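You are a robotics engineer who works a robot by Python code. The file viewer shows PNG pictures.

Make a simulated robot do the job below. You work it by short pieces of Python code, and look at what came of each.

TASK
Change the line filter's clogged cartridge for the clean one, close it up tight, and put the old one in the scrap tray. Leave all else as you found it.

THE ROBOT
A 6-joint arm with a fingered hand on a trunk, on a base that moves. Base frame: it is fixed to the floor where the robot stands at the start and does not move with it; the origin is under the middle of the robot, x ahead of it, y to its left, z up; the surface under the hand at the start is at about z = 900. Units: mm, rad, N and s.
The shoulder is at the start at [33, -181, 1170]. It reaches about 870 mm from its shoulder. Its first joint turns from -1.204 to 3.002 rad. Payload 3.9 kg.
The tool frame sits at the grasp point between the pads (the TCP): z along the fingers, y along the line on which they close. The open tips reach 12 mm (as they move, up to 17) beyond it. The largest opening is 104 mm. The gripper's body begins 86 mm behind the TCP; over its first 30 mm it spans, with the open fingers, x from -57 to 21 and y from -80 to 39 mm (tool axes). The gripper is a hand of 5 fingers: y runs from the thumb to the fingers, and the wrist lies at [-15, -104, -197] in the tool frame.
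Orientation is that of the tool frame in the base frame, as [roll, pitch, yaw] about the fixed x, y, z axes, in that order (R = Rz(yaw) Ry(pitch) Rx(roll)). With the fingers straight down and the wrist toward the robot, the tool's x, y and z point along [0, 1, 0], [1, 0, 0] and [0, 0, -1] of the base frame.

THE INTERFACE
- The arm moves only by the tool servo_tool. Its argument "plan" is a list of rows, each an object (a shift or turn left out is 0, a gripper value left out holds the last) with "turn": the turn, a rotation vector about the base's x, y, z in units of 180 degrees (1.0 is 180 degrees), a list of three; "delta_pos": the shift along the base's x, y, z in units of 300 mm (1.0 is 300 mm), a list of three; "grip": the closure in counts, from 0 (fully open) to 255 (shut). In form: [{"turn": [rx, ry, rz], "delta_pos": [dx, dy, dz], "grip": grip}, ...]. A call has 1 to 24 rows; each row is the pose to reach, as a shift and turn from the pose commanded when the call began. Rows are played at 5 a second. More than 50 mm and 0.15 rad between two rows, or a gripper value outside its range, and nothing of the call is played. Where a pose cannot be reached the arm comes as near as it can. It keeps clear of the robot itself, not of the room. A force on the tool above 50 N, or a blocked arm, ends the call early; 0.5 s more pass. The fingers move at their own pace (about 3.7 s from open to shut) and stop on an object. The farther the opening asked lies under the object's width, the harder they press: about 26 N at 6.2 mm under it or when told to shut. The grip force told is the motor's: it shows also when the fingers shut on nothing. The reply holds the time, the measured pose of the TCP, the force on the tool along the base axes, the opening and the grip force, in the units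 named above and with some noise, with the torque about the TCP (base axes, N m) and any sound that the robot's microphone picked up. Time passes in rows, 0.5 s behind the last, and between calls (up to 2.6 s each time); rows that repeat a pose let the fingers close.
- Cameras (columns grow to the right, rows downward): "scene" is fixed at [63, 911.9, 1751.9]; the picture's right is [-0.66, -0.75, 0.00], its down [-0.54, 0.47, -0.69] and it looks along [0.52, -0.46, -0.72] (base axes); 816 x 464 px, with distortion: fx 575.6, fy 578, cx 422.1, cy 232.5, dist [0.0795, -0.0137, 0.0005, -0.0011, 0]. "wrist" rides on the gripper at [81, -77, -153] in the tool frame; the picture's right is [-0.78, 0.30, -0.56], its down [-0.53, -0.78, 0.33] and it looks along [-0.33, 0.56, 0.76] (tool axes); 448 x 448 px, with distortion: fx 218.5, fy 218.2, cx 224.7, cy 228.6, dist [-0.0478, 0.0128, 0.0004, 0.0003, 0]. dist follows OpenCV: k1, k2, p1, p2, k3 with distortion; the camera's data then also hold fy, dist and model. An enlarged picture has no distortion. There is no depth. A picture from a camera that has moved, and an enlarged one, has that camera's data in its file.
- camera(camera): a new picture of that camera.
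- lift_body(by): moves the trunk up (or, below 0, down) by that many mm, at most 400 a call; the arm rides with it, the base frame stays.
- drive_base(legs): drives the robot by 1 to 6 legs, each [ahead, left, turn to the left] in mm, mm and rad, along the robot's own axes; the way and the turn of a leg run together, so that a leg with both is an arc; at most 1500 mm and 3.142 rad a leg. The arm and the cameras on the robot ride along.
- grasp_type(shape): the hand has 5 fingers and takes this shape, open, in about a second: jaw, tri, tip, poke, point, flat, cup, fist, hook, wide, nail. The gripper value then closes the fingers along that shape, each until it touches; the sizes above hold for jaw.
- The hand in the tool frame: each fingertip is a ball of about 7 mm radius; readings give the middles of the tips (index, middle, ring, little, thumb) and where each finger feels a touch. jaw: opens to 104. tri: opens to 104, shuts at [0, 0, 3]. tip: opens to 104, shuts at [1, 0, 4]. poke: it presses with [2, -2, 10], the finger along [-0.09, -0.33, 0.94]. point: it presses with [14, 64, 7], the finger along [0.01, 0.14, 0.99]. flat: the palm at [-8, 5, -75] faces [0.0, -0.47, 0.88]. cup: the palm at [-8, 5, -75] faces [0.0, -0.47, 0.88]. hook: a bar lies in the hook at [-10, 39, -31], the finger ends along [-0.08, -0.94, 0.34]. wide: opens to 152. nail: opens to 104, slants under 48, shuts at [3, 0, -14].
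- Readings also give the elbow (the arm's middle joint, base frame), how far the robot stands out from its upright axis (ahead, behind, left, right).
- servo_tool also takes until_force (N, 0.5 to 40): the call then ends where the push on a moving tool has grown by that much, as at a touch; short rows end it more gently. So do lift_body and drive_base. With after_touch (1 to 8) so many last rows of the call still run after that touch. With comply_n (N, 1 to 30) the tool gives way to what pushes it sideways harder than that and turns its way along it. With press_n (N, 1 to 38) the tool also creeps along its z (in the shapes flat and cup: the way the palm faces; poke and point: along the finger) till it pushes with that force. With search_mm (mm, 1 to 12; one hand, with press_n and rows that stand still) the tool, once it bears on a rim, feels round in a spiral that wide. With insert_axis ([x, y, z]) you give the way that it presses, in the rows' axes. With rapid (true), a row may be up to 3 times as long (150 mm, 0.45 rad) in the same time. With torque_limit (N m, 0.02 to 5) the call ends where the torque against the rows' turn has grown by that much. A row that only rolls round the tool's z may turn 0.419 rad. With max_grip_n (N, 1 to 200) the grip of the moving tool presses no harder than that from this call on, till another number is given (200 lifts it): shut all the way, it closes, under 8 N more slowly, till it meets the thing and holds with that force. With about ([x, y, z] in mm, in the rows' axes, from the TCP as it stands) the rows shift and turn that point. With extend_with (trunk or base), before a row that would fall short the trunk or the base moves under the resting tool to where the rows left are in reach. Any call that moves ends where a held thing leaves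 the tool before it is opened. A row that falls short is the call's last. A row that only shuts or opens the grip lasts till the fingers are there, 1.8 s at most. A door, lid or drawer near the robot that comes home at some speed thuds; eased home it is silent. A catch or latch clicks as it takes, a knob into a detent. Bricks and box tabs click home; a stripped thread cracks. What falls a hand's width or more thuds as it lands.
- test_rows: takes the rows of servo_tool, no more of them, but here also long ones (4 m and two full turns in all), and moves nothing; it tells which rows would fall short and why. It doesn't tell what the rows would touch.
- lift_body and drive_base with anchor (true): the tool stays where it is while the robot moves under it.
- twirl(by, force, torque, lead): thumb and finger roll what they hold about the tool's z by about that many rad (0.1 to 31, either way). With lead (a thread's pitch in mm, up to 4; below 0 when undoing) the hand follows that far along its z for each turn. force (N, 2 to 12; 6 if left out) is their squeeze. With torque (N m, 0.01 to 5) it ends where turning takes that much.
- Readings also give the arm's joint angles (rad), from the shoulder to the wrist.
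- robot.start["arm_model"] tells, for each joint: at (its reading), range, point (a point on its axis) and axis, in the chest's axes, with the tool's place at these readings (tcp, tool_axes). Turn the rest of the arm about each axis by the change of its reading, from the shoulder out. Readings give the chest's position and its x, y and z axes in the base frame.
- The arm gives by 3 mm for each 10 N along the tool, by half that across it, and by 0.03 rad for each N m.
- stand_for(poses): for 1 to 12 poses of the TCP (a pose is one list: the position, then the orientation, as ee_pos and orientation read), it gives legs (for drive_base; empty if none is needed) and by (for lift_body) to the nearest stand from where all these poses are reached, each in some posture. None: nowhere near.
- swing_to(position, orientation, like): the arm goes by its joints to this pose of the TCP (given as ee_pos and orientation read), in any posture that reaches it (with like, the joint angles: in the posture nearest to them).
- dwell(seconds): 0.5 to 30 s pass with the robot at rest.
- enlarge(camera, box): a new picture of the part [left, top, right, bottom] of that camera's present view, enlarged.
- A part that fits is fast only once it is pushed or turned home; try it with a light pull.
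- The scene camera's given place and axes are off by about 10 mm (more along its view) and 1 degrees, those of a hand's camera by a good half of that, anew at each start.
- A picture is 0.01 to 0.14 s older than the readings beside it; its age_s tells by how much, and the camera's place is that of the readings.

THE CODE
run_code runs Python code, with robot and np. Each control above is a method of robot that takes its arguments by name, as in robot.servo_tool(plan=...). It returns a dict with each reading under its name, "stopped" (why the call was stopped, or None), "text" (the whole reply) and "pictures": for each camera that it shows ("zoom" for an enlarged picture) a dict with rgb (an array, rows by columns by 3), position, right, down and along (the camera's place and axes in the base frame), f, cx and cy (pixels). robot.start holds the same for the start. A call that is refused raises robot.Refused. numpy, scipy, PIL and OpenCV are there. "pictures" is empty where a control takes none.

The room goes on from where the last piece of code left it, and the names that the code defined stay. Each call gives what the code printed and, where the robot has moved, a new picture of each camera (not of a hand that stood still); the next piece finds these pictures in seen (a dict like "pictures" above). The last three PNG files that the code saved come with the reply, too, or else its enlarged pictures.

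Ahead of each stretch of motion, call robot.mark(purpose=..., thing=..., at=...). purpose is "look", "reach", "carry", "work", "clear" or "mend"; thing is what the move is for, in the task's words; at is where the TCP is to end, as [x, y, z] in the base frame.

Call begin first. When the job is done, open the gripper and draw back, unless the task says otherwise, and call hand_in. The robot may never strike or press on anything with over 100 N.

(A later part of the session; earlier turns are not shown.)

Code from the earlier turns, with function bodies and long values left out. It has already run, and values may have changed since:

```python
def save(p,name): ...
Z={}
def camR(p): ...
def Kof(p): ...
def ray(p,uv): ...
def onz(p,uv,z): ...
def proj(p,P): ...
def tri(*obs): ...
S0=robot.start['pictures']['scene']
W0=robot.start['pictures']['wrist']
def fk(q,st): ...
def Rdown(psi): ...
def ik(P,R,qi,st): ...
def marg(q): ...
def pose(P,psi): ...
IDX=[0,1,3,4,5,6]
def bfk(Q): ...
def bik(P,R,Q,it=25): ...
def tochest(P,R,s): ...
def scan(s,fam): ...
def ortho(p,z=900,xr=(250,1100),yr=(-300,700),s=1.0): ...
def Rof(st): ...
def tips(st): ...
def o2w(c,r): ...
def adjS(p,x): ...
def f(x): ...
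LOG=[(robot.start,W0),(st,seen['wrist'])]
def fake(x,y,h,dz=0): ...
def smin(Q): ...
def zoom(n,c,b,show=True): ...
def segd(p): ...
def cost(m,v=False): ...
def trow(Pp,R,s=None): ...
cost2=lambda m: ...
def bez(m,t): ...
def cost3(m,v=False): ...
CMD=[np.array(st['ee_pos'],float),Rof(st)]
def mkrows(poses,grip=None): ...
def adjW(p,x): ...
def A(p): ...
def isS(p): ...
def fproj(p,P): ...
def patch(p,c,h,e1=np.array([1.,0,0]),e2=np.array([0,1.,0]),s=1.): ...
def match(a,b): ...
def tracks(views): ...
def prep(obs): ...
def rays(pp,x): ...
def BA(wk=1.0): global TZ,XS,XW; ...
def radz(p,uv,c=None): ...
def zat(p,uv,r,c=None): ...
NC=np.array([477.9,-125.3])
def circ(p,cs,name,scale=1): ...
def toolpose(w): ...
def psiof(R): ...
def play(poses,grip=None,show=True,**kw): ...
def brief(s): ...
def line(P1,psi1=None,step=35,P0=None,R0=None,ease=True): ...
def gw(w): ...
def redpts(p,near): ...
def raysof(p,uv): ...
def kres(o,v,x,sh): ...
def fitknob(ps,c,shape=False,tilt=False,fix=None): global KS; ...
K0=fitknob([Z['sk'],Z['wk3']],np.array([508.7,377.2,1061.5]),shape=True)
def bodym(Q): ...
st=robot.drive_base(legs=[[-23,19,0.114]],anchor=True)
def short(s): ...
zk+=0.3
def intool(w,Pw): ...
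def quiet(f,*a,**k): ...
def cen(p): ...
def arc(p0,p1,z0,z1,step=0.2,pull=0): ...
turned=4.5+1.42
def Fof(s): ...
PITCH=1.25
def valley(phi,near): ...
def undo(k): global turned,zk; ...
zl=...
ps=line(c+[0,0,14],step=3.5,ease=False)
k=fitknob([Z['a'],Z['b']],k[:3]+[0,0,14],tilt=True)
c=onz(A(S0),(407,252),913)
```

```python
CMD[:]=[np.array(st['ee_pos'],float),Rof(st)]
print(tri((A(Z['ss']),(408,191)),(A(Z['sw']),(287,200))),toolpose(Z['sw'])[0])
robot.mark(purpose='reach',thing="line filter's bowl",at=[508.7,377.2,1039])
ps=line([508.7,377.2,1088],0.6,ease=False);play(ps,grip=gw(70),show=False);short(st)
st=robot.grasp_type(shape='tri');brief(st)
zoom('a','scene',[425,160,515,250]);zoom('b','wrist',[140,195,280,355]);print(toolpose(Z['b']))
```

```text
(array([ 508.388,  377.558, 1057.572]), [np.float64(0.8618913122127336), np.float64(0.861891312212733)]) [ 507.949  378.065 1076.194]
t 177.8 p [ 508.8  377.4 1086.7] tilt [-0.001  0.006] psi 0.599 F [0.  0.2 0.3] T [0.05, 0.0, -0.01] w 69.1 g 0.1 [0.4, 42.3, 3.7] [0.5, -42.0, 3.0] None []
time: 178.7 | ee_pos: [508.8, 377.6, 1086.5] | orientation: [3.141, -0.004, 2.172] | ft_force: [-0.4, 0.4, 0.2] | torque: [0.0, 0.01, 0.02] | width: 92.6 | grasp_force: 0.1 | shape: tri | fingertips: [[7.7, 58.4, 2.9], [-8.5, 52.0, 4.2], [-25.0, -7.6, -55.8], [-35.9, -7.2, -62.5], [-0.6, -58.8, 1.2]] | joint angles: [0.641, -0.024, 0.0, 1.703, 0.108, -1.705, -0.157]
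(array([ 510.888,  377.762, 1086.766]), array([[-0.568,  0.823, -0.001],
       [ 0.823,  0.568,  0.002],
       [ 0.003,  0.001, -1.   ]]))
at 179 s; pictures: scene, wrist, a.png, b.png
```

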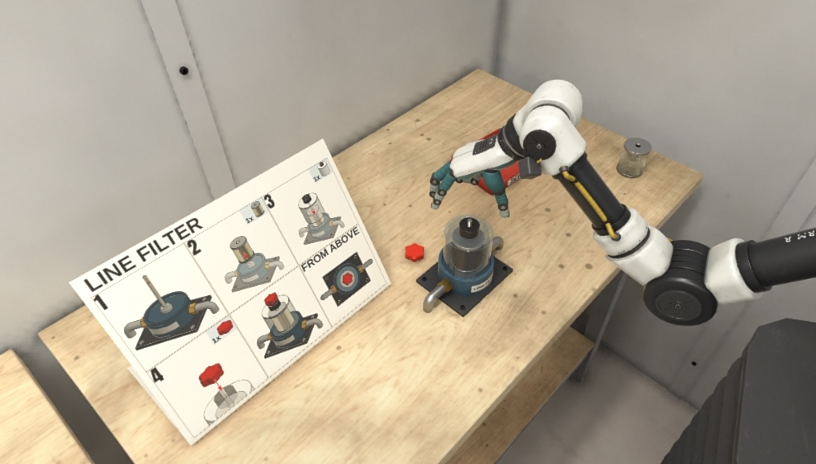

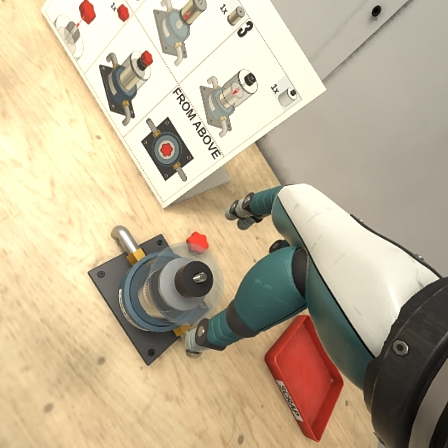

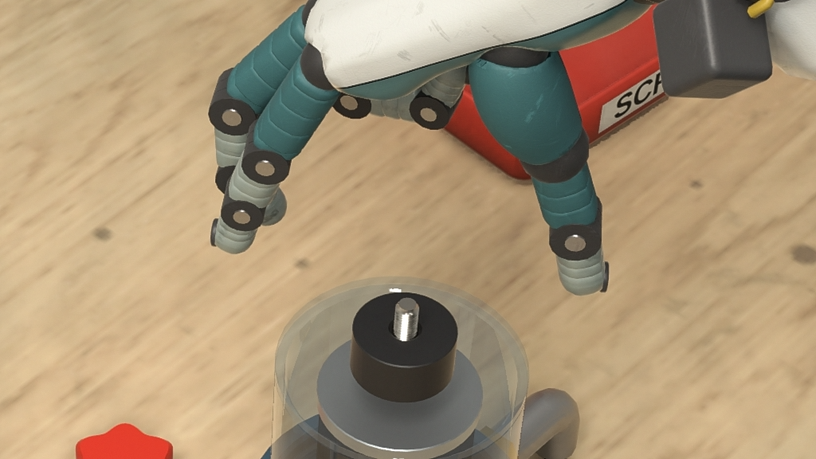

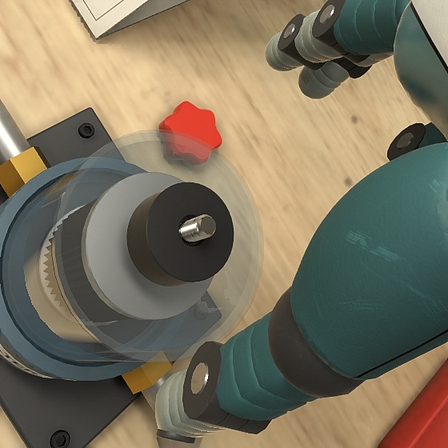

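```python
Z['stud_w2']=Z['b'];sp=onz(A(Z['b']),(207,224),1057.7);print(sp,intool(Z['b'],sp))
robot.mark(purpose='reach',thing="line filter's bowl",at=[508,377.2,1040.5])
ps=line([508.0,377.2,1040.8],0.6,step=14);play(ps,grip=gw(56),show=False);short(st);print(st['fingertips'])
zoom('a0','scene',[425,180,515,250],False);zoom('b0','wrist',[160,215,280,335]);print(toolpose(Z['b0']))
if not st['stopped'] and np.abs(Fof(st)).max()<2:
    play([tuple(CMD)],grip=gw(20),max_grip_n=15)
zoom('a','scene',[425,180,515,250]);zoom('b','wrist',[160,215,280,335]);print(toolpose(Z['b']))
```

```text
[ 510.437  377.108 1057.7  ] [-0.359 -0.759 29.065]
t 180.5 p [ 506.5  377.7 1039.4] tilt [-0.002  0.004] psi 0.601 F [ 0.6 -0.6 -0.5] T [0.0, -0.01, -0.01] w 54.8 g 0.1 [8.1, 34.1, 4.4] [-0.3, -36.1, 3.2] None []
[[8.1, 34.1, 4.4], [-9.5, 34.9, 3.5], [-25.0, -7.6, -55.8], [-35.9, -7.2, -62.5], [-0.3, -36.1, 3.2]]
(array([ 506.72 ,  376.593, 1040.026]), array([[-0.569,  0.822,  0.   ],
       [ 0.822,  0.569,  0.001],
       [ 0.001,  0.001, -1.   ]]))
time: 181.9 | ee_pos: [506.7, 377.4, 1038.9] | orientation: [3.141, -0.004, 2.172] | ft_force: [0.0, 0.0, 0.5] | mean force: [-0.17, 0.02, 0.07] | torque: [0.02, 0.03, 0.02] | width: 29.0 | grasp_force: 15.6 | shape: tri | fingertips: [[8.2, 19.1, 3.5], [-7.8, 20.6, 3.8], [-24.7, -7.1, -60.2], [-35.9, -8.7, -66.0], [-0.7, -23.1, 2.8]] | touch: [[6.5, 15.2, 4.3], [-7.1, 16.5, 3.8], -, -, [-0.9, -17.8, 2.7]] | joint angles: [0.559, -0.026, 0.0, 1.667, 0.105, -1.588, -0.173] | joints allow a turn about the tool's z of: [0.873, -1.745]
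(array([ 506.89 ,  376.254, 1039.511]), array([[-0.569,  0.822,  0.   ],
       [ 0.822,  0.569,  0.001],
       [ 0.001,  0.001, -1.   ]]))
at 182 s; pictures: scene, wrist, b0.png, a.png, b.png
```

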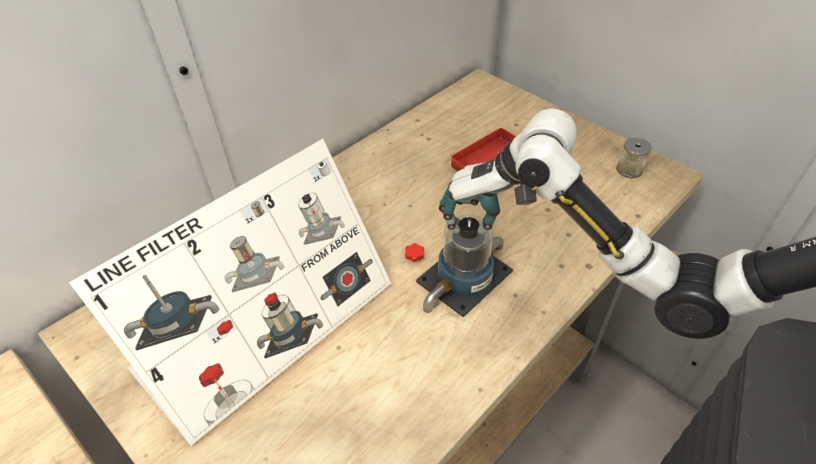

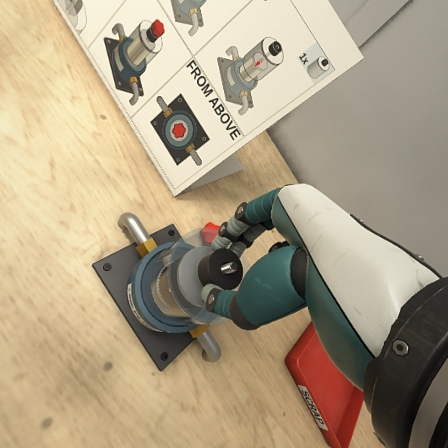

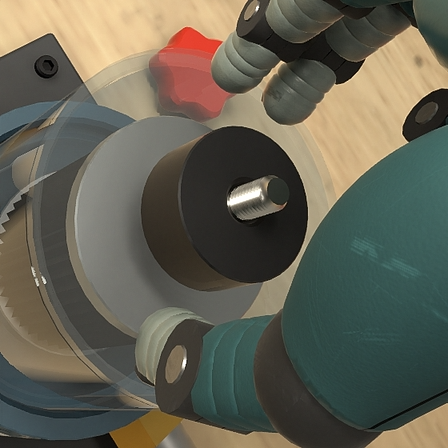

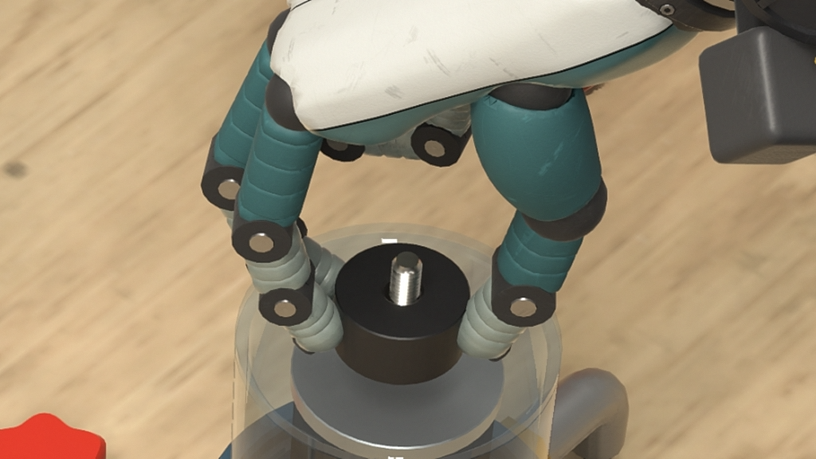

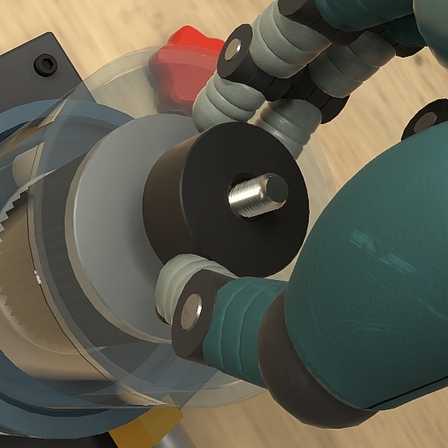

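```python
Z['bowl_g_w']=Z['b'];Z['bowl_g_s']=Z['a'];BOWL_GRIP=[CMD[0].copy(),CMD[1].copy()];zoom('filt_closed','scene',[415,205,525,315],False)
robot.mark(purpose='carry',thing="line filter's bowl",at=[530,185,1000])
print(robot.test_rows(plan=mkrows(line([508,377.2,1180],step=15,ease=False)))['text'].split('\n')[0])
play(line([508,377.2,1066],step=5,ease=False),until_force=9,show=False);short(st)
if not st['stopped']:
    play(line([508,377.2,1172],step=16),show=False);short(st)
zoom('a','scene',[405,130,545,310]);zoom('b','wrist',[100,190,280,370]);print(toolpose(Z['b']))
```

```text
every row is in reach
t 183.4 p [ 506.4  376.4 1066.5] tilt [-0.     0.005] psi 0.601 F [ 0.   0.4 -1.5] T [-0.01, 0.02, 0.03] w 28.5 g 15.1 [8.2, 19.1, 3.5] [-0.7, -23.1, 2.8] None []
t 185.8 p [ 508.3  377.  1171.5] tilt [-0.002  0.004] psi 0.601 F [ 0.1  0.2 -0.8] T [0.02, 0.02, -0.01] w 28.5 g 14.9 [8.2, 19.1, 3.5] [-0.7, -23.1, 2.8] None []
(array([ 508.843,  376.893, 1171.399]), array([[-0.566,  0.824,  0.002],
       [ 0.824,  0.566,  0.005],
       [ 0.003,  0.004, -1.   ]]))
at 186 s; pictures: scene, wrist, a.png, b.png
```

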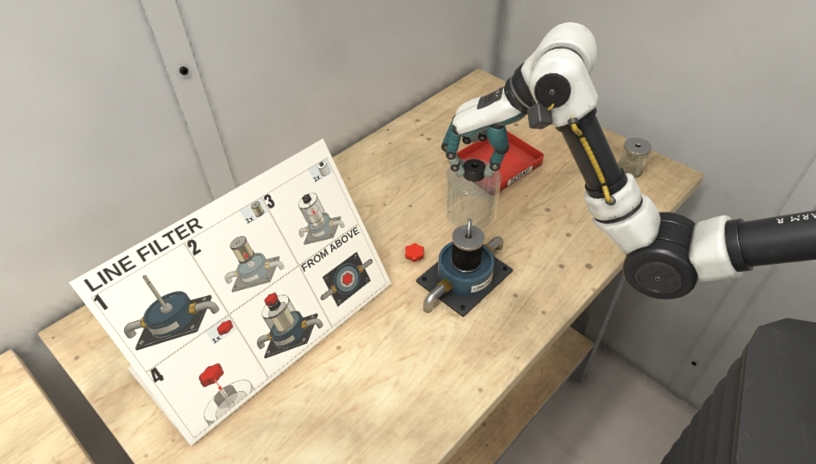

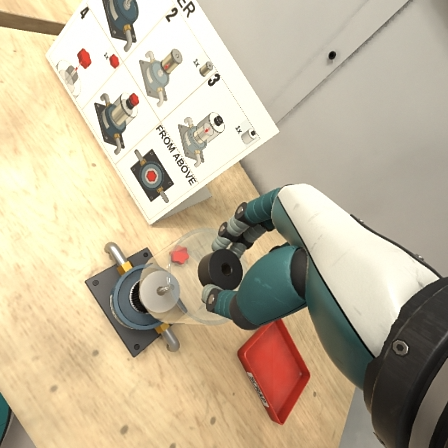

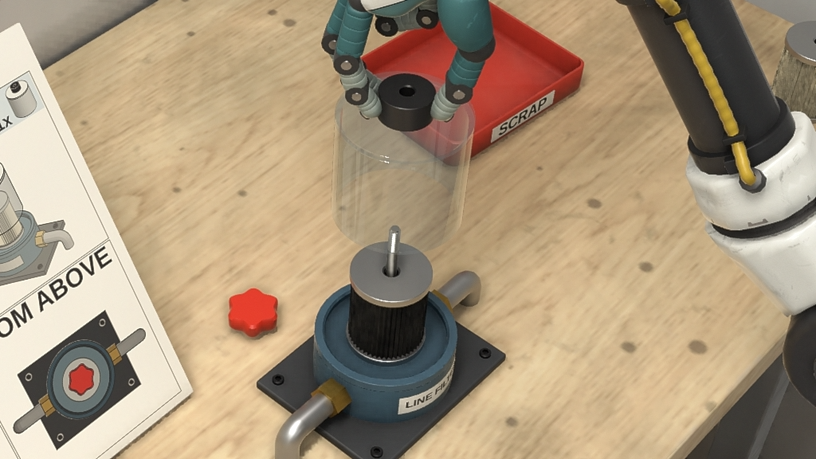

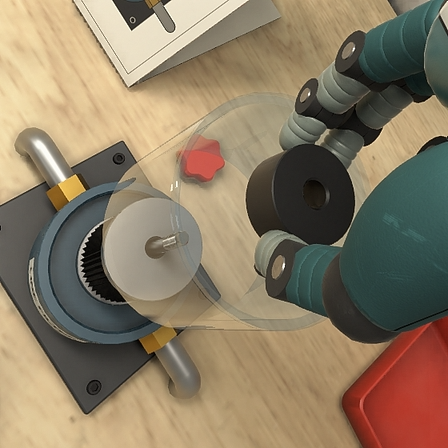

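```python
Z['bowl_up_s']=Z['a'];Z['bowl_up_w']=Z['b']
zr=zat(Z['a'],(395,256),43.6);print('rim',zr,radz(Z['a'],(334,207)),radz(Z['a'],(464,210)))
from scipy.interpolate import BSpline
def curve(ctrl,psis,step=32,rstep=0.12):
    C=np.c_[np.array([CMD[0]]+list(ctrl),float),[psiof(CMD[1])]+list(psis)];n=len(C);kk=min(2,n-1)
    sp=BSpline(np.r_[[0]*kk,np.linspace(0,1,n-kk+1),[1]*kk],C,kk);u=np.linspace(0,1,800);X=sp(u)
    ds=np.maximum(np.linalg.norm(np.diff(X[:,:3],axis=0),axis=1)/step,np.abs(np.diff(X[:,3]))/rstep);sc=np.r_[0,np.cumsum(ds)]
    N=int(np.ceil(sc[-1]*1.35));t=np.arange(1,N+1)/N;t=0.4*t+0.6*(0.5-0.5*np.cos(np.pi*t))
    Y=sp(np.interp(t*sc[-1],sc,u));return [(y[:3],Rdown(y[3])) for y in Y]
def ok(ps):
    t=robot.test_rows(plan=mkrows(ps))['text'].split('\n')[0];print(len(ps),t[:300]);return t.startswith('every')
zb=900.4+(1171.5-zr);print(zb)
BP=np.array([520,190.])
ps=curve([[512,300,1178],[*BP,1150],[*BP,zb+14]],[0.6,0.6,0.6]);print(np.array([p for p,r in ps]).round())
if zr>1064 and ok(ps):
    robot.mark(purpose='carry',thing="line filter's bowl",at=[*BP,float(zb)])
    play(ps,show=False);short(st)
    if not st['stopped']:
        play(line([*BP,zb-8],step=2.5,ease=False),until_force=2,show=False);short(st)
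zoom('a','scene',[490,170,600,260]);zoom('b','wrist',[100,190,280,370]);print(toolpose(Z['b']))
```

```text
rim 1074.9 (np.float64(41.5), np.float64(1073.9)) (np.float64(44.6), np.float64(1082.0))
996.9999999999999
[[ 509.  365. 1173.]
 [ 510.  348. 1174.]
 [ 511.  326. 1174.]
 [ 512.  300. 1173.]
 [ 514.  271. 1169.]
 [ 516.  241. 1163.]
 [ 518.  217. 1144.]
 [ 519.  203. 1116.]
 [ 520.  196. 1088.]
 [ 520.  192. 1062.]
 [ 520.  191. 1040.]
 [ 520.  190. 1023.]
 [ 520.  190. 1011.]]
13 every row is in reach
t 188.7 p [ 519.7  191.8 1009.7] tilt [-0.002  0.004] psi 0.601 F [-0.6 -0.5 -1.5] T [0.02, 0.0, 0.02] w 27.4 g 14.8 [8.2, 19.1, 3.5] [-0.7, -23.1, 2.8] None []
t 190.8 p [519.8 190.7 996.1] tilt [-0.002  0.004] psi 0.601 F [ 0.1 -0.1 -1.2] T [0.01, 0.03, 0.01] w 28.1 g 14.8 [8.0, 19.8, 3.7] [1.5, -23.7, 3.2] stopped in row 8: the force on the tool changed by as much as was asked; the commanded pose now lies on the row's line, as far along as the tool got []
(array([520.506, 188.426, 995.079]), array([[-0.567,  0.824,  0.001],
       [ 0.824,  0.567,  0.005],
       [ 0.004,  0.003, -1.   ]]))
at 191 s; pictures: scene, wrist, a.png, b.png
```

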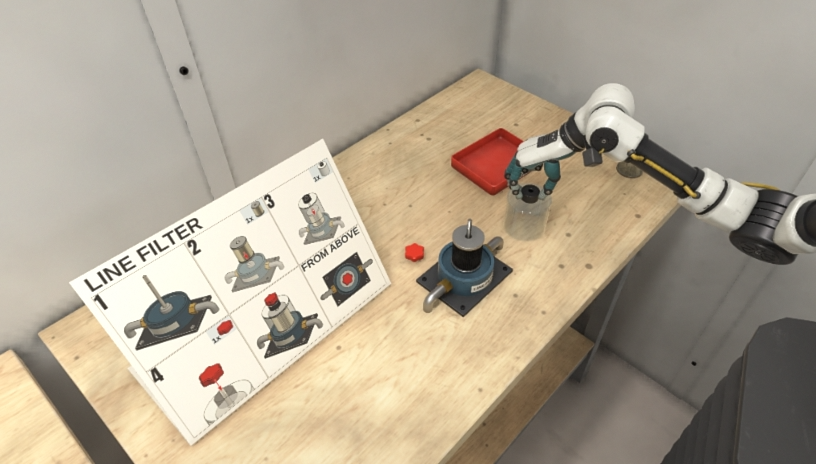

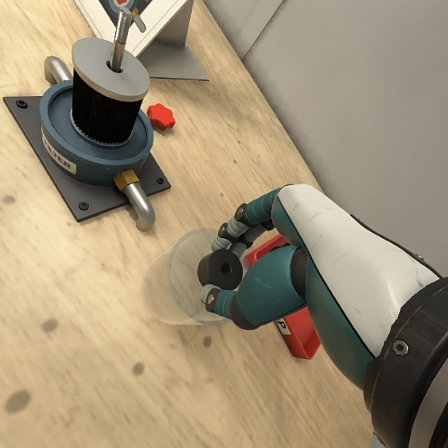

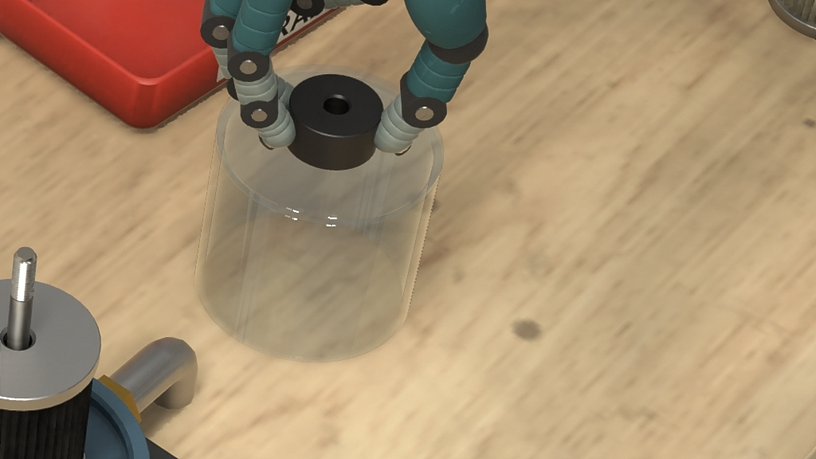

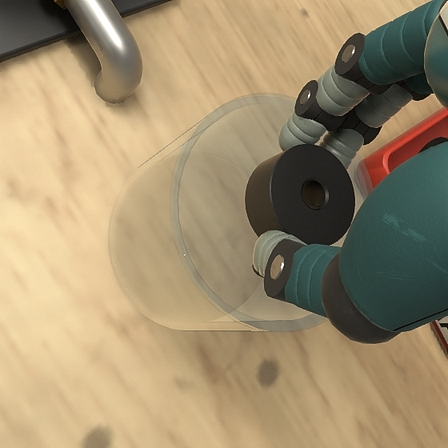

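```python
Z['bowl_dn_w']=Z['b'];BOWL_DOWN=np.array([*BP,996.5]);CMD[:]=[BOWL_DOWN.copy(),Rdown(0.6)]
zoom('fside','wrist',[0,0,230,230],False)
robot.mark(purpose='clear',thing="line filter's bowl",at=[*BP,1040])
play([tuple(CMD)],grip=gw(46),show=False);short(st)
robot.mark(purpose='reach',thing="clogged cartridge",at=[508.5,377.2,1003])
ps=curve([[*BP,1085],[512,320,1100],[508.5,377.2,1095],[508.5,377.2,1045]],[0.6,0.55,0.5,0.5],step=30);print(np.array([p for p,r in ps]).round())
if ok(ps): play(ps,grip=gw(80),show=False);short(st);print(st['fingertips'])
zoom('a','scene',[415,170,565,290]);zoom('b','wrist',[130,195,280,345]);print(toolpose(Z['b']))
```

```text
t 192.2 p [519.7 190.8 996.3] tilt [-0.002  0.004] psi 0.601 F [-0.07  0.04 -0.1 ] T [-0.02, -0.02, -0.05] w 46.9 g 0.1 [8.9, 30.7, 3.6] [-0.1, -30.6, 3.4] None []
[[ 520.  190. 1007.]
 [ 520.  192. 1022.]
 [ 520.  195. 1040.]
 [ 519.  203. 1060.]
 [ 518.  219. 1079.]
 [ 517.  243. 1090.]
 [ 515.  270. 1094.]
 [ 513.  298. 1097.]
 [ 512.  324. 1098.]
 [ 510.  349. 1097.]
 [ 509.  368. 1087.]
 [ 509.  375. 1070.]
 [ 509.  377. 1055.]
 [ 508.  377. 1045.]]
14 every row is in reach
t 195.4 p [ 507.9  377.2 1043.4] tilt [-0.002 -0.001] psi 0.505 F [-1.1 -0.9 -0.3] T [-0.02, 0.0, 0.02] w 78.4 g 0.1 [9.1, 47.6, 4.7] [-0.4, -47.4, 2.8] None []
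[[9.1, 47.6, 4.7], [-9.5, 46.7, 3.8], [-24.9, -7.1, -55.7], [-36.5, -8.4, -62.1], [-0.4, -47.4, 2.8]]
(array([ 508.377,  377.027, 1042.699]), array([[-0.483,  0.876, -0.002],
       [ 0.876,  0.483, -0.001],
       [ 0.   , -0.002, -1.   ]]))
at 195 s; pictures: scene, wrist, a.png, b.png
```

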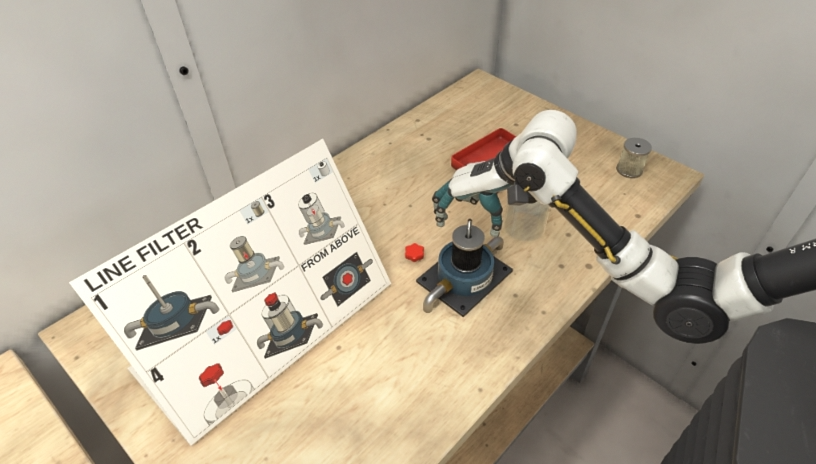

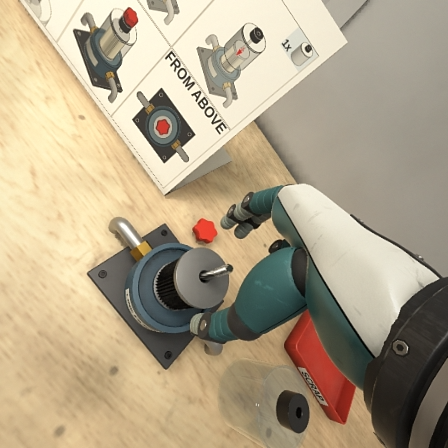

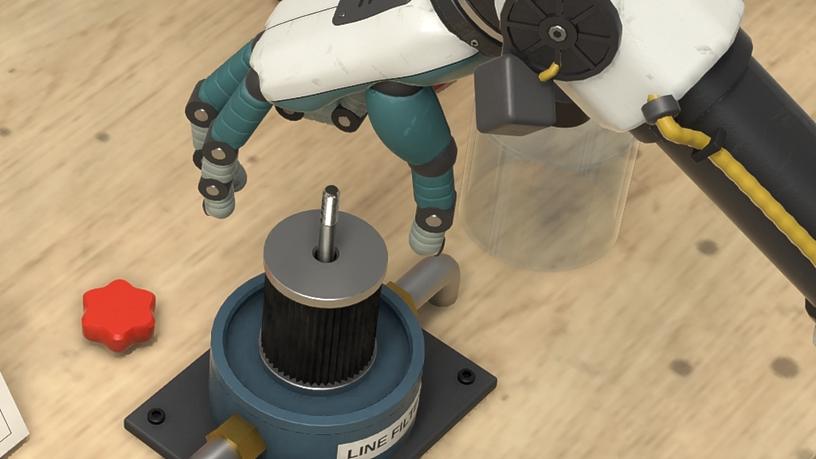

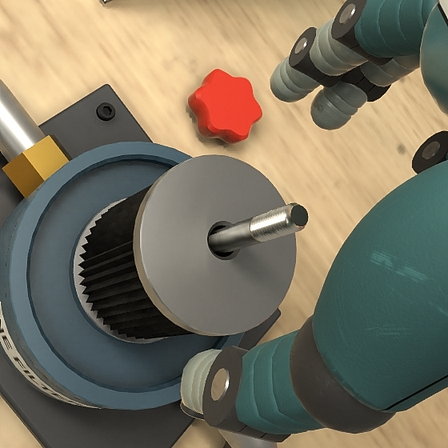

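```python
Z['old_pre_w']=Z['b'];Z['old_pre_s']=Z['a'];zoom('old_seat','scene',[430,210,510,290],False)
KT=fitknob([Z['a'],Z['b']],np.array([607,403,917.]))
ps=line([508.5,377.2,1003],step=14);play(ps,until_force=5,show=False);short(st)
if not st['stopped'] and np.abs(Fof(st)).max()<2:
    play([tuple(CMD)],grip=gw(40),max_grip_n=14)
zoom('a','scene',[415,190,535,290]);zoom('b','wrist',[130,195,280,345]);print(toolpose(Z['b']))
```

```text
knob [614.089 412.898 914.757   1.344   0.      0.     18.586   1.787  13.307   0.022] med 0.42
t 197.5 p [ 508.2  377.8 1000.5] tilt [-0.001 -0.   ] psi 0.505 F [-0.3 -0.2 -0.3] T [0.01, -0.01, 0.0] w 78.4 g 0.0 [9.1, 47.6, 4.7] [-0.4, -47.4, 2.8] None []
time: 199.1 | ee_pos: [508.2, 377.8, 1000.7] | orientation: [-3.141, 0.0, 2.076] | ft_force: [-0.8, -0.4, 0.6] | mean force: [-0.35, -0.12, 0.19] | torque: [0.01, 0.02, 0.01] | width: 45.7 | grasp_force: 14.2 | shape: tri | fingertips: [[9.0, 28.6, 2.8], [-9.1, 29.1, 4.0], [-24.8, -6.6, -61.0], [-36.3, -8.0, -67.0], [1.1, -33.1, 3.4]] | touch: [[6.8, 24.2, 4.4], [-7.8, 25.3, 4.1], -, -, [-0.6, -27.8, 3.1]] | joint angles: [0.503, -0.056, 0.0, 1.607, 0.014, -1.468, -0.103] | joints allow a turn about the tool's z of: [0.698, -1.745]
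(array([ 508.69 ,  377.058, 1000.472]), array([[-0.481,  0.876, -0.001],
       [ 0.876,  0.481, -0.001],
       [-0.001, -0.002, -1.   ]]))
at 199 s; pictures: scene, wrist, a.png, b.png
```

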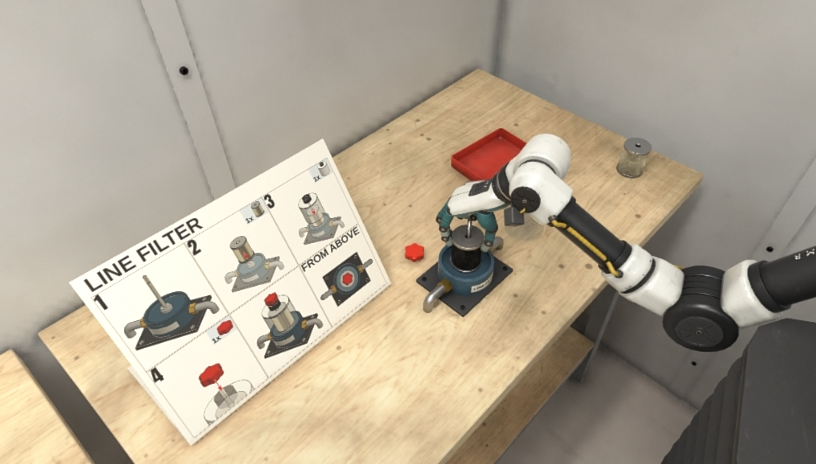

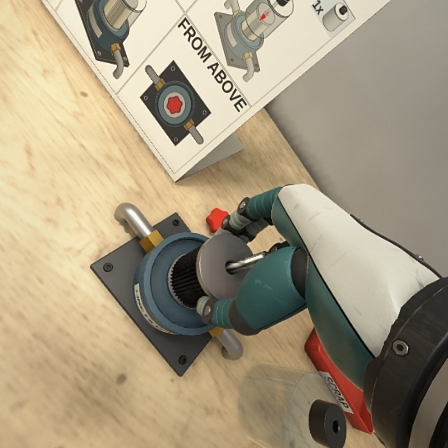

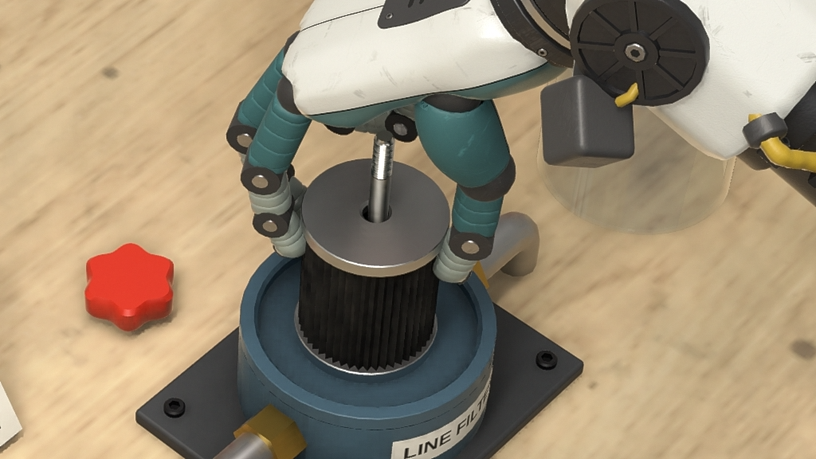

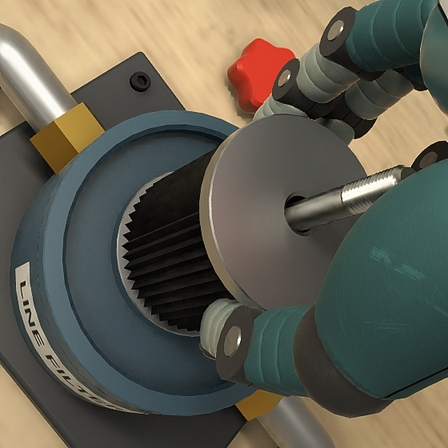

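```python
Z['old_g_w']=Z['b']
robot.mark(purpose='carry',thing="clogged cartridge",at=[680,100,960])
play(line([508.5,377.2,1028],step=4,ease=False),until_force=18,show=False);short(st)
if not st['stopped'] and st['grasp_force']>8 and np.abs(Fof(st)).max()<5:
    play(line([508.5,377.2,1135],step=16),show=False);short(st)
zoom('a','scene',[405,150,545,310]);zoom('b','wrist',[130,195,280,345]);print(toolpose(Z['b']))
```

```text
t 200.9 p [ 508.1  377.8 1026.1] tilt [-0.001 -0.   ] psi 0.505 F [0.3 0.9 0.1] T [-0.02, -0.04, -0.01] w 45.6 g 14.7 [9.0, 28.6, 2.8] [1.1, -33.1, 3.4] None []
t 203.3 p [ 508.   377.5 1133.6] tilt [-0.001 -0.   ] psi 0.505 F [ 0.2  0.4 -0.4] T [0.01, 0.0, 0.01] w 45.6 g 13.8 [9.0, 28.6, 2.8] [1.1, -33.1, 3.4] None []
(array([ 508.367,  378.449, 1134.288]), array([[-0.482,  0.876,  0.001],
       [ 0.876,  0.482, -0.001],
       [-0.001,  0.001, -1.   ]]))
at 203 s; pictures: scene, wrist, a.png, b.png
```

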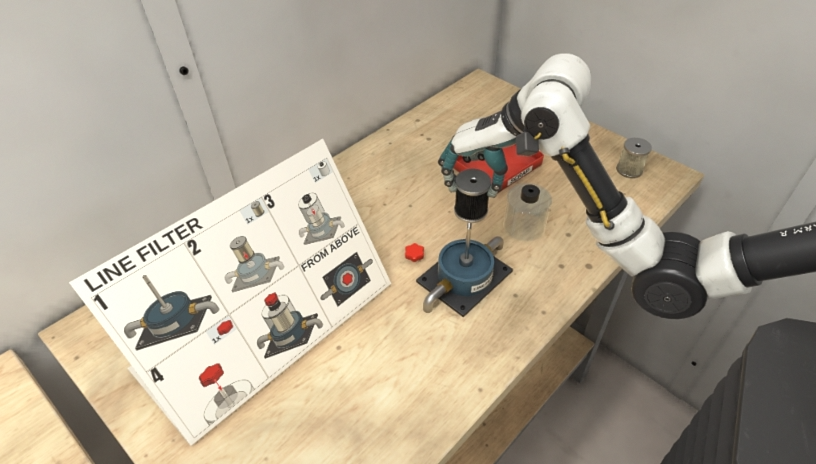

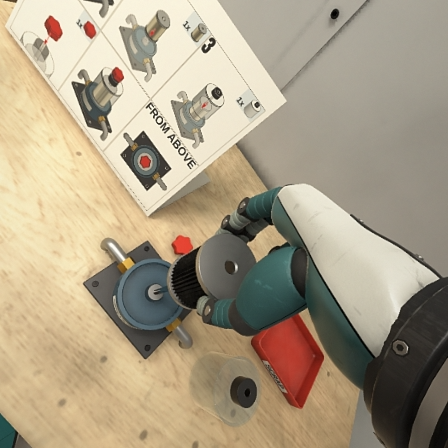

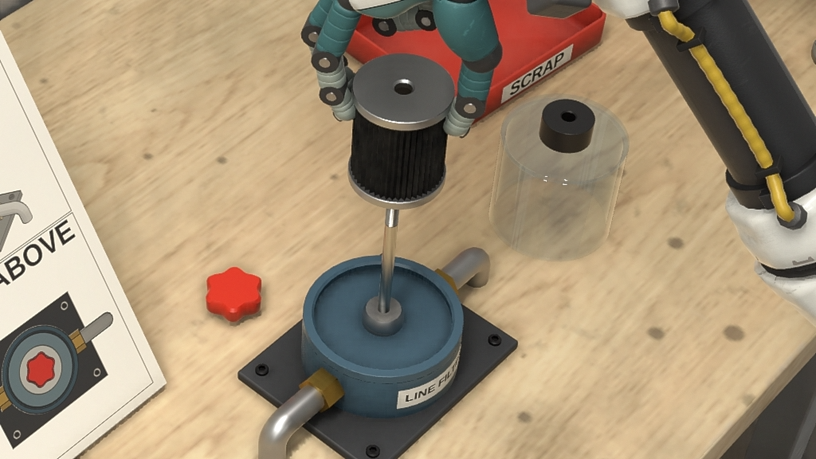

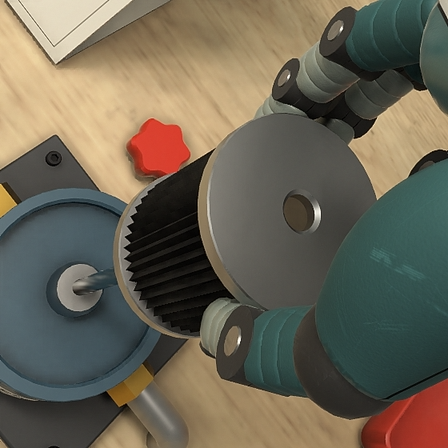

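```python
Z['old_up_s']=Z['a'];Z['old_up_w']=Z['b'];print(zat(Z['a'],(395,209),28.5))
zoom('bowlpark_s','scene',[495,175,565,245],False);zoom('bowlpark_w','wrist',[185,345,275,435],False)
print([onz(A(Z['st']),uv,925).round() for uv in [(145,204),(429,45),(674,193),(388,381)]])
TP=np.array([682,100.])
ps=curve([[580,320,1138],[*TP,1075],[*TP,976]],[0.4,0.0,0.0]);print(np.array([p for p,r in ps]).round())
if ok(ps+[(np.r_[TP,952],Rdown(0))]):
    robot.mark(purpose='carry',thing="clogged cartridge",at=[*TP,960])
    play(ps,show=False);short(st)
    if not st['stopped']:
        play(line([*TP,952],step=2.5,ease=False),until_force=2,show=False);short(st)
zoom('a','scene',[440,100,570,205]);zoom('b','wrist',[100,190,280,370]);print(toolpose(Z['b']),st['joint angles'])
```

```text
1077.4
[array([765., 163., 925.]), array([761.,   1., 925.]), array([629.,   1., 925.]), array([629., 168., 925.])]
[[ 517.  370. 1135.]
 [ 528.  361. 1135.]
 [ 540.  348. 1135.]
 [ 555.  332. 1133.]
 [ 570.  314. 1131.]
 [ 585.  292. 1127.]
 [ 600.  269. 1122.]
 [ 614.  244. 1116.]
 [ 627.  218. 1109.]
 [ 640.  191. 1100.]
 [ 651.  167. 1089.]
 [ 661.  145. 1075.]
 [ 670.  127. 1057.]
 [ 676.  114. 1038.]
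 [ 679.  106. 1019.]
 [ 681.  102. 1001.]
 [ 682.  100.  987.]
 [ 682.  100.  976.]]
19 every row is in reach
t 208.1 p [681.9 101.1 975.6] tilt [-0.002  0.003] psi -0.004 F [-0.2 -0.6 -1.1] T [0.0, 0.01, -0.01] w 45.2 g 14.0 [7.6, 28.3, 3.6] [-0.2, -33.3, 3.8] None []
t 210.2 p [683.3 100.8 960.9] tilt [-0.002  0.003] psi -0.004 F [-0.5  0.3 -0.1] T [-0.04, 0.01, 0.03] w 45.3 g 14.0 [7.6, 28.3, 3.6] [-0.2, -33.3, 3.8] stopped in row 8: the force on the tool changed by as much as was asked; the commanded pose now lies on the row's line, as far along as the tool got []
(array([683.433, 101.532, 961.296]), array([[ 0.001,  1.   , -0.002],
       [ 1.   , -0.001,  0.001],
       [ 0.001, -0.002, -1.   ]])) [0.953, 0.431, 0.0, 0.543, 0.227, -0.894, 0.028]
at 210 s; pictures: scene, wrist, a.png, b.png
```

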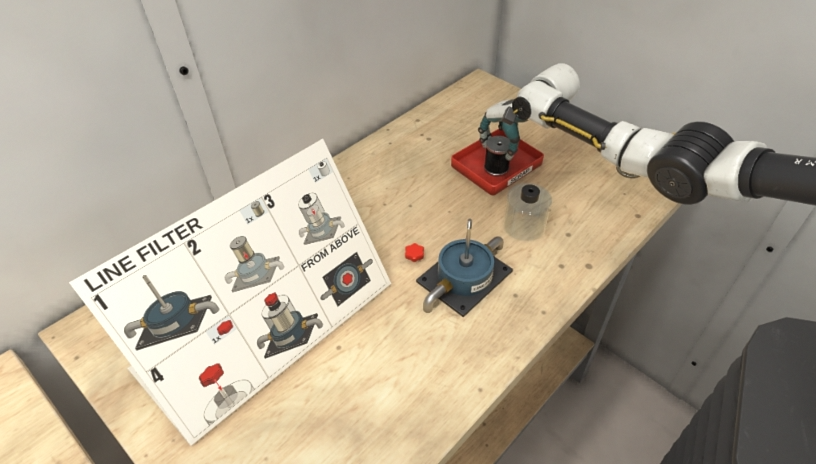

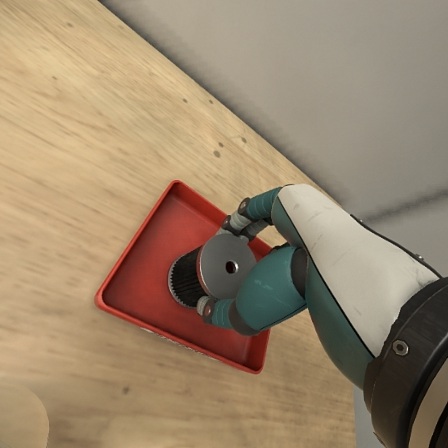

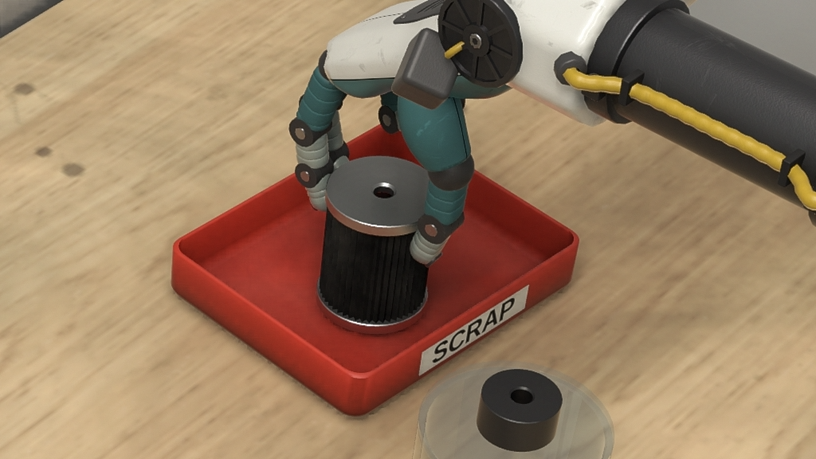

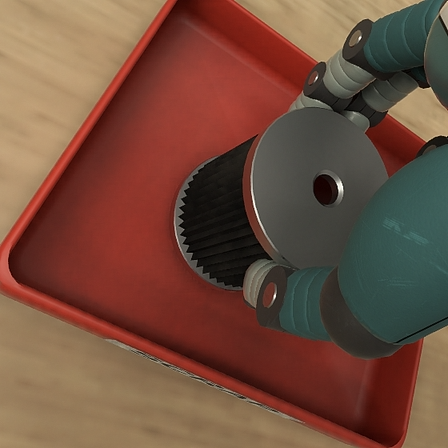

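```python
def hx(a,b):
    (o1,v1),(o2,v2)=ray(A(a[0]),a[1]),ray(A(b[0]),b[1]);t=np.linalg.solve(np.c_[v1[:2],-v2[:2]],(o2-o1)[:2]);return (o1+t[0]*v1)[:2]
print('wall corner',hx((S0,(499,30)),(W0,(420,153))),hx((S0,(499,30)),(LOG[1][1],(420,137))),'table corners',onz(A(S0),(478,69),900),onz(A(S0),(703,177),900))
CMD[:]=[np.r_[TP,961.5],Rdown(0)];zoom('bare','scene',[430,210,510,290],False)
def follow(ps,s=None):
    s=s or st;Q=np.array(s['joint angles'])[IDX][None];out=[]
    for p,R in ps:
        a,b=tochest(p,R,s);Q,e=bik(a[None],b[None],Q,20);out.append(np.r_[Q[0],e[0],smin(Q)[0]])
    return np.array(out)
for pn in [-1.0,-0.8,0.8,1.0,1.1]:
    ps=curve([[*TP,1015],[600,-20,1010],[*NC,1012],[*NC,957]],[0,pn*.4,pn,pn]);o=follow(ps)
    Pp=bfk(o[:,:6])[3]@np.array(st['chest axes'])+st['chest position']
    print(pn,len(ps),'end',o[-1],'maxstep',np.abs(np.diff(o[:,:6],axis=0)).max().round(2),'err',o[:,6].max().round(3),'smin',o[:,7].min().round(3),'min y',Pp[:,:,1].min(0).round());ok(ps[:24])
```

```text
wall corner [1005.439 -246.298] [ 974.302 -208.704] table corners [1008.652 -177.639  900.   ] [ 354.088 -222.71   900.   ]
-1.0 16 end [-0.072  0.999  1.5    0.358 -1.336  1.44   0.     0.199] maxstep 0.16 err 0.0 smin 0.12 min y [244. 179. -83. -73. -45. -73.]
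16 every row is in reach
-0.8 16 end [-0.222  1.119  1.549  0.468 -1.144  1.385  0.     0.154] maxstep 0.18 err 0.0 smin 0.097 min y [ 244.  179. -110.  -99.  -61.  -85.]
16 every row is in reach
0.8 16 end [ 0.117  1.192  0.999  1.757 -1.124 -1.106  0.     0.124] maxstep 0.19 err 0.0 smin 0.117 min y [ 244.  179. -101. -136. -211. -187.]
16 every row is in reach
1.0 16 end [ 0.417  1.086  0.757  1.574 -1.39  -1.384  0.     0.088] maxstep 0.17 err 0.0 smin 0.088 min y [ 244.  179.  -77. -120. -221. -193.]
16 every row is in reach
1.1 16 end [ 0.664  1.02   0.52   1.381 -1.515 -1.584  0.     0.033] maxstep 0.17 err 0.0 smin 0.033 min y [ 244.  179.  -62. -109. -225. -196.]
16 every row is in reach
at 210 s; pictures: scene, wrist, 240_zoom.png
```

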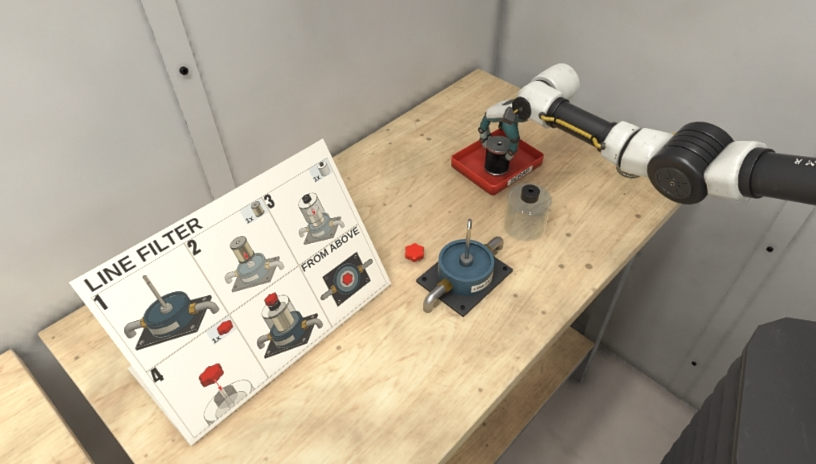

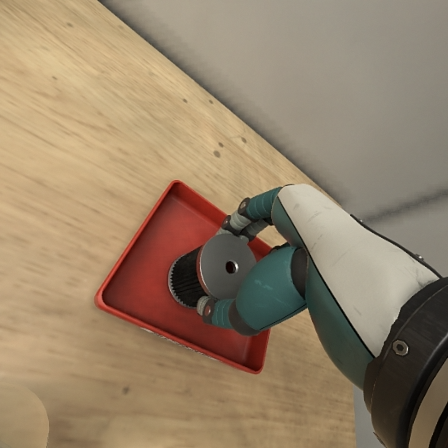

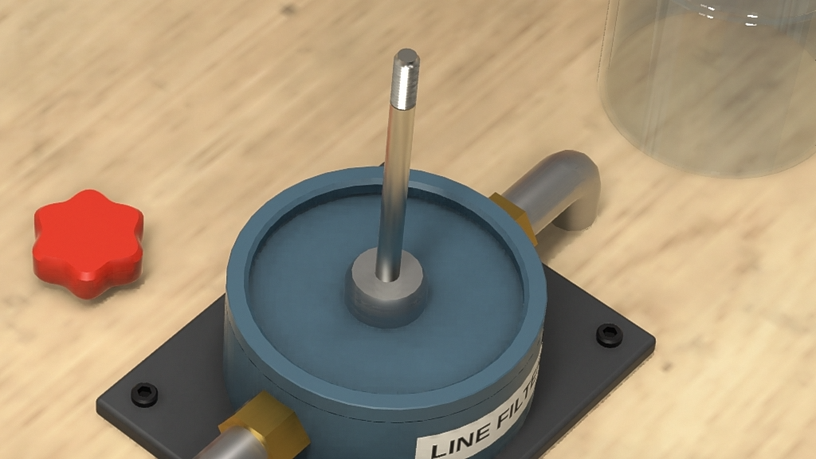

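```python
robot.mark(purpose='clear',thing="clogged cartridge",at=[*TP,1005])
play([tuple(CMD)],grip=gw(68),show=False);short(st)
pn=-0.9
robot.mark(purpose='reach',thing="clean cartridge",at=[*NC,958])
ps=curve([[*TP,1022],[600,-20,1020],[*NC,1018],[*NC,992]],[0,pn*.4,pn,pn]);print(np.array([p for p,r in ps]).round())
if ok(ps): play(ps,grip=gw(80),show=False);short(st)
zoom('a','scene',[570,90,700,195]);zoom('b','wrist',[130,195,280,345]);print(toolpose(Z['b']),st['joint angles'])
```

```text
t 211.6 p [682.6  99.4 961.1] tilt [-0.002  0.003] psi -0.004 F [0.07 0.   0.08] T [-0.03, -0.01, 0.03] w 69.8 g 0.0 [9.8, 40.9, 3.8] [0.2, -42.5, 2.6] None []
[[ 682.   99.  973.]
 [ 679.   96.  989.]
 [ 673.   86. 1005.]
 [ 661.   69. 1017.]
 [ 646.   47. 1021.]
 [ 629.   23. 1021.]
 [ 609.   -2. 1020.]
 [ 589.  -25. 1020.]
 [ 567.  -47. 1019.]
 [ 545.  -67. 1019.]
 [ 525.  -85. 1018.]
 [ 506. -101. 1016.]
 [ 491. -114. 1011.]
 [ 481. -123. 1003.]
 [ 478. -125.  992.]]
15 every row is in reach
t 215.2 p [ 476.7 -123.3  992.3] tilt [-0.001  0.004] psi -0.900 F [-1.1  0.   0.3] T [-0.01, 0.05, -0.01] w 81.6 g 0.2 [8.4, 46.7, 4.4] [0.4, -47.9, 3.4] None []
(array([ 475.18 , -122.866,  993.053]), array([[ 0.782,  0.624,  0.001],
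       [ 0.624, -0.782,  0.004],
       [ 0.003, -0.003, -1.   ]])) [-0.325, 1.297, 0.0, 1.653, 0.588, -1.208, 1.599]
at 215 s; pictures: scene, wrist, a.png, b.png
```

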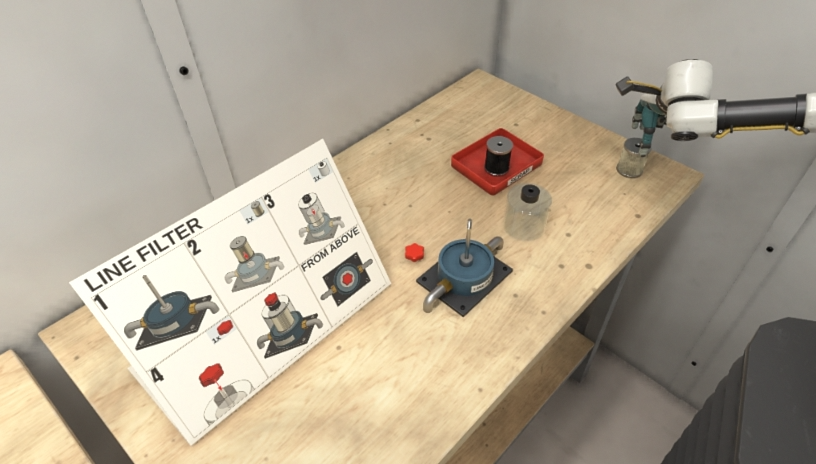

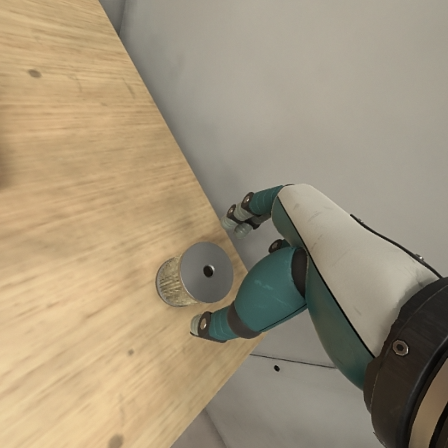

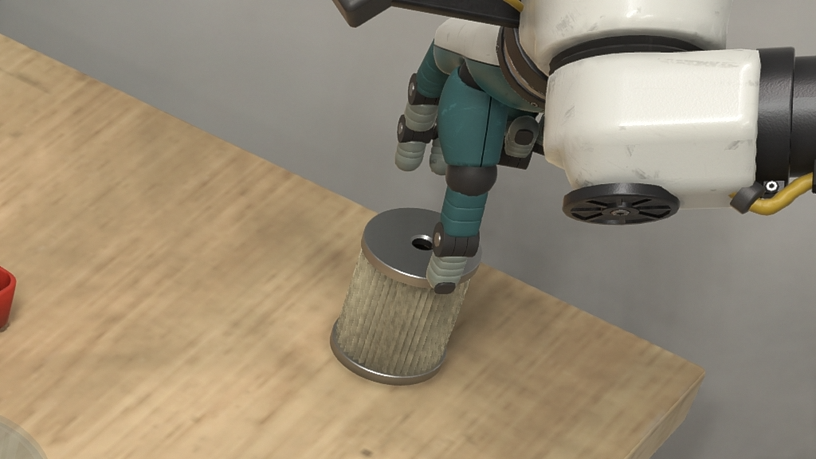

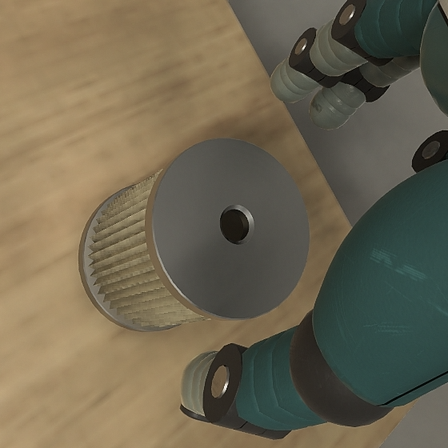

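```python
Z['new_pre_w']=Z['b']
a=intool(Z['old_pre_w'],onz(A(Z['old_pre_w']),(224,241),1012.5));pn_=onz(A(Z['b']),(238,224),968.7);b=intool(Z['b'],pn_);print(a,b,pn_)
d=CMD[1]@np.r_[(b-[0,-0.5,0])[:2],0];print(d)
tgt=np.r_[NC+d[:2],957.5]
play(line(tgt,step=12),until_force=4,show=False);short(st)
zoom('b0','wrist',[130,195,280,345])
if not st['stopped']:
    play([tuple(CMD)],grip=gw(40),max_grip_n=14)
zoom('a','scene',[570,90,700,195]);zoom('b','wrist',[130,195,280,345]);print(toolpose(Z['b']))
```

```text
[-2.108 -0.294 30.2  ] [-2.055  4.746 24.333] [ 476.551 -127.754  968.7  ]
[ 1.651 -5.387  0.   ]
t 217.7 p [ 479.5 -130.5  957.1] tilt [-0.001  0.004] psi -0.900 F [-0.6  0.8 -0.9] T [0.02, -0.01, 0.01] w 81.6 g 0.1 [8.4, 46.7, 4.4] [0.4, -47.9, 3.4] None []
time: 219.2 | ee_pos: [479.6, -130.6, 957.2] | orientation: [-3.138, -0.002, 0.671] | ft_force: [-0.6, -0.5, -0.5] | mean force: [-0.24, 0.25, 0.03] | torque: [0.01, 0.01, 0.0] | width: 46.6 | grasp_force: 14.0 | shape: tri | fingertips: [[9.2, 29.7, 3.8], [-9.2, 29.1, 3.5], [-25.1, -7.6, -60.7], [-35.7, -8.4, -66.6], [0.1, -32.4, 3.3]] | touch: [[8.1, 26.8, 4.0], [-6.8, 24.2, 3.5], -, -, [1.6, -27.0, 3.5]] | joint angles: [-0.169, 1.08, 0.0, 1.536, 0.433, -1.229, 1.429] | joints allow a turn about the tool's z of: [1.396, -0.349]
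(array([ 476.244, -130.252,  956.113]), array([[ 0.783,  0.623,  0.   ],
       [ 0.623, -0.783,  0.003],
       [ 0.002, -0.002, -1.   ]]))
at 219 s; pictures: scene, wrist, b0.png, a.png, b.png
```

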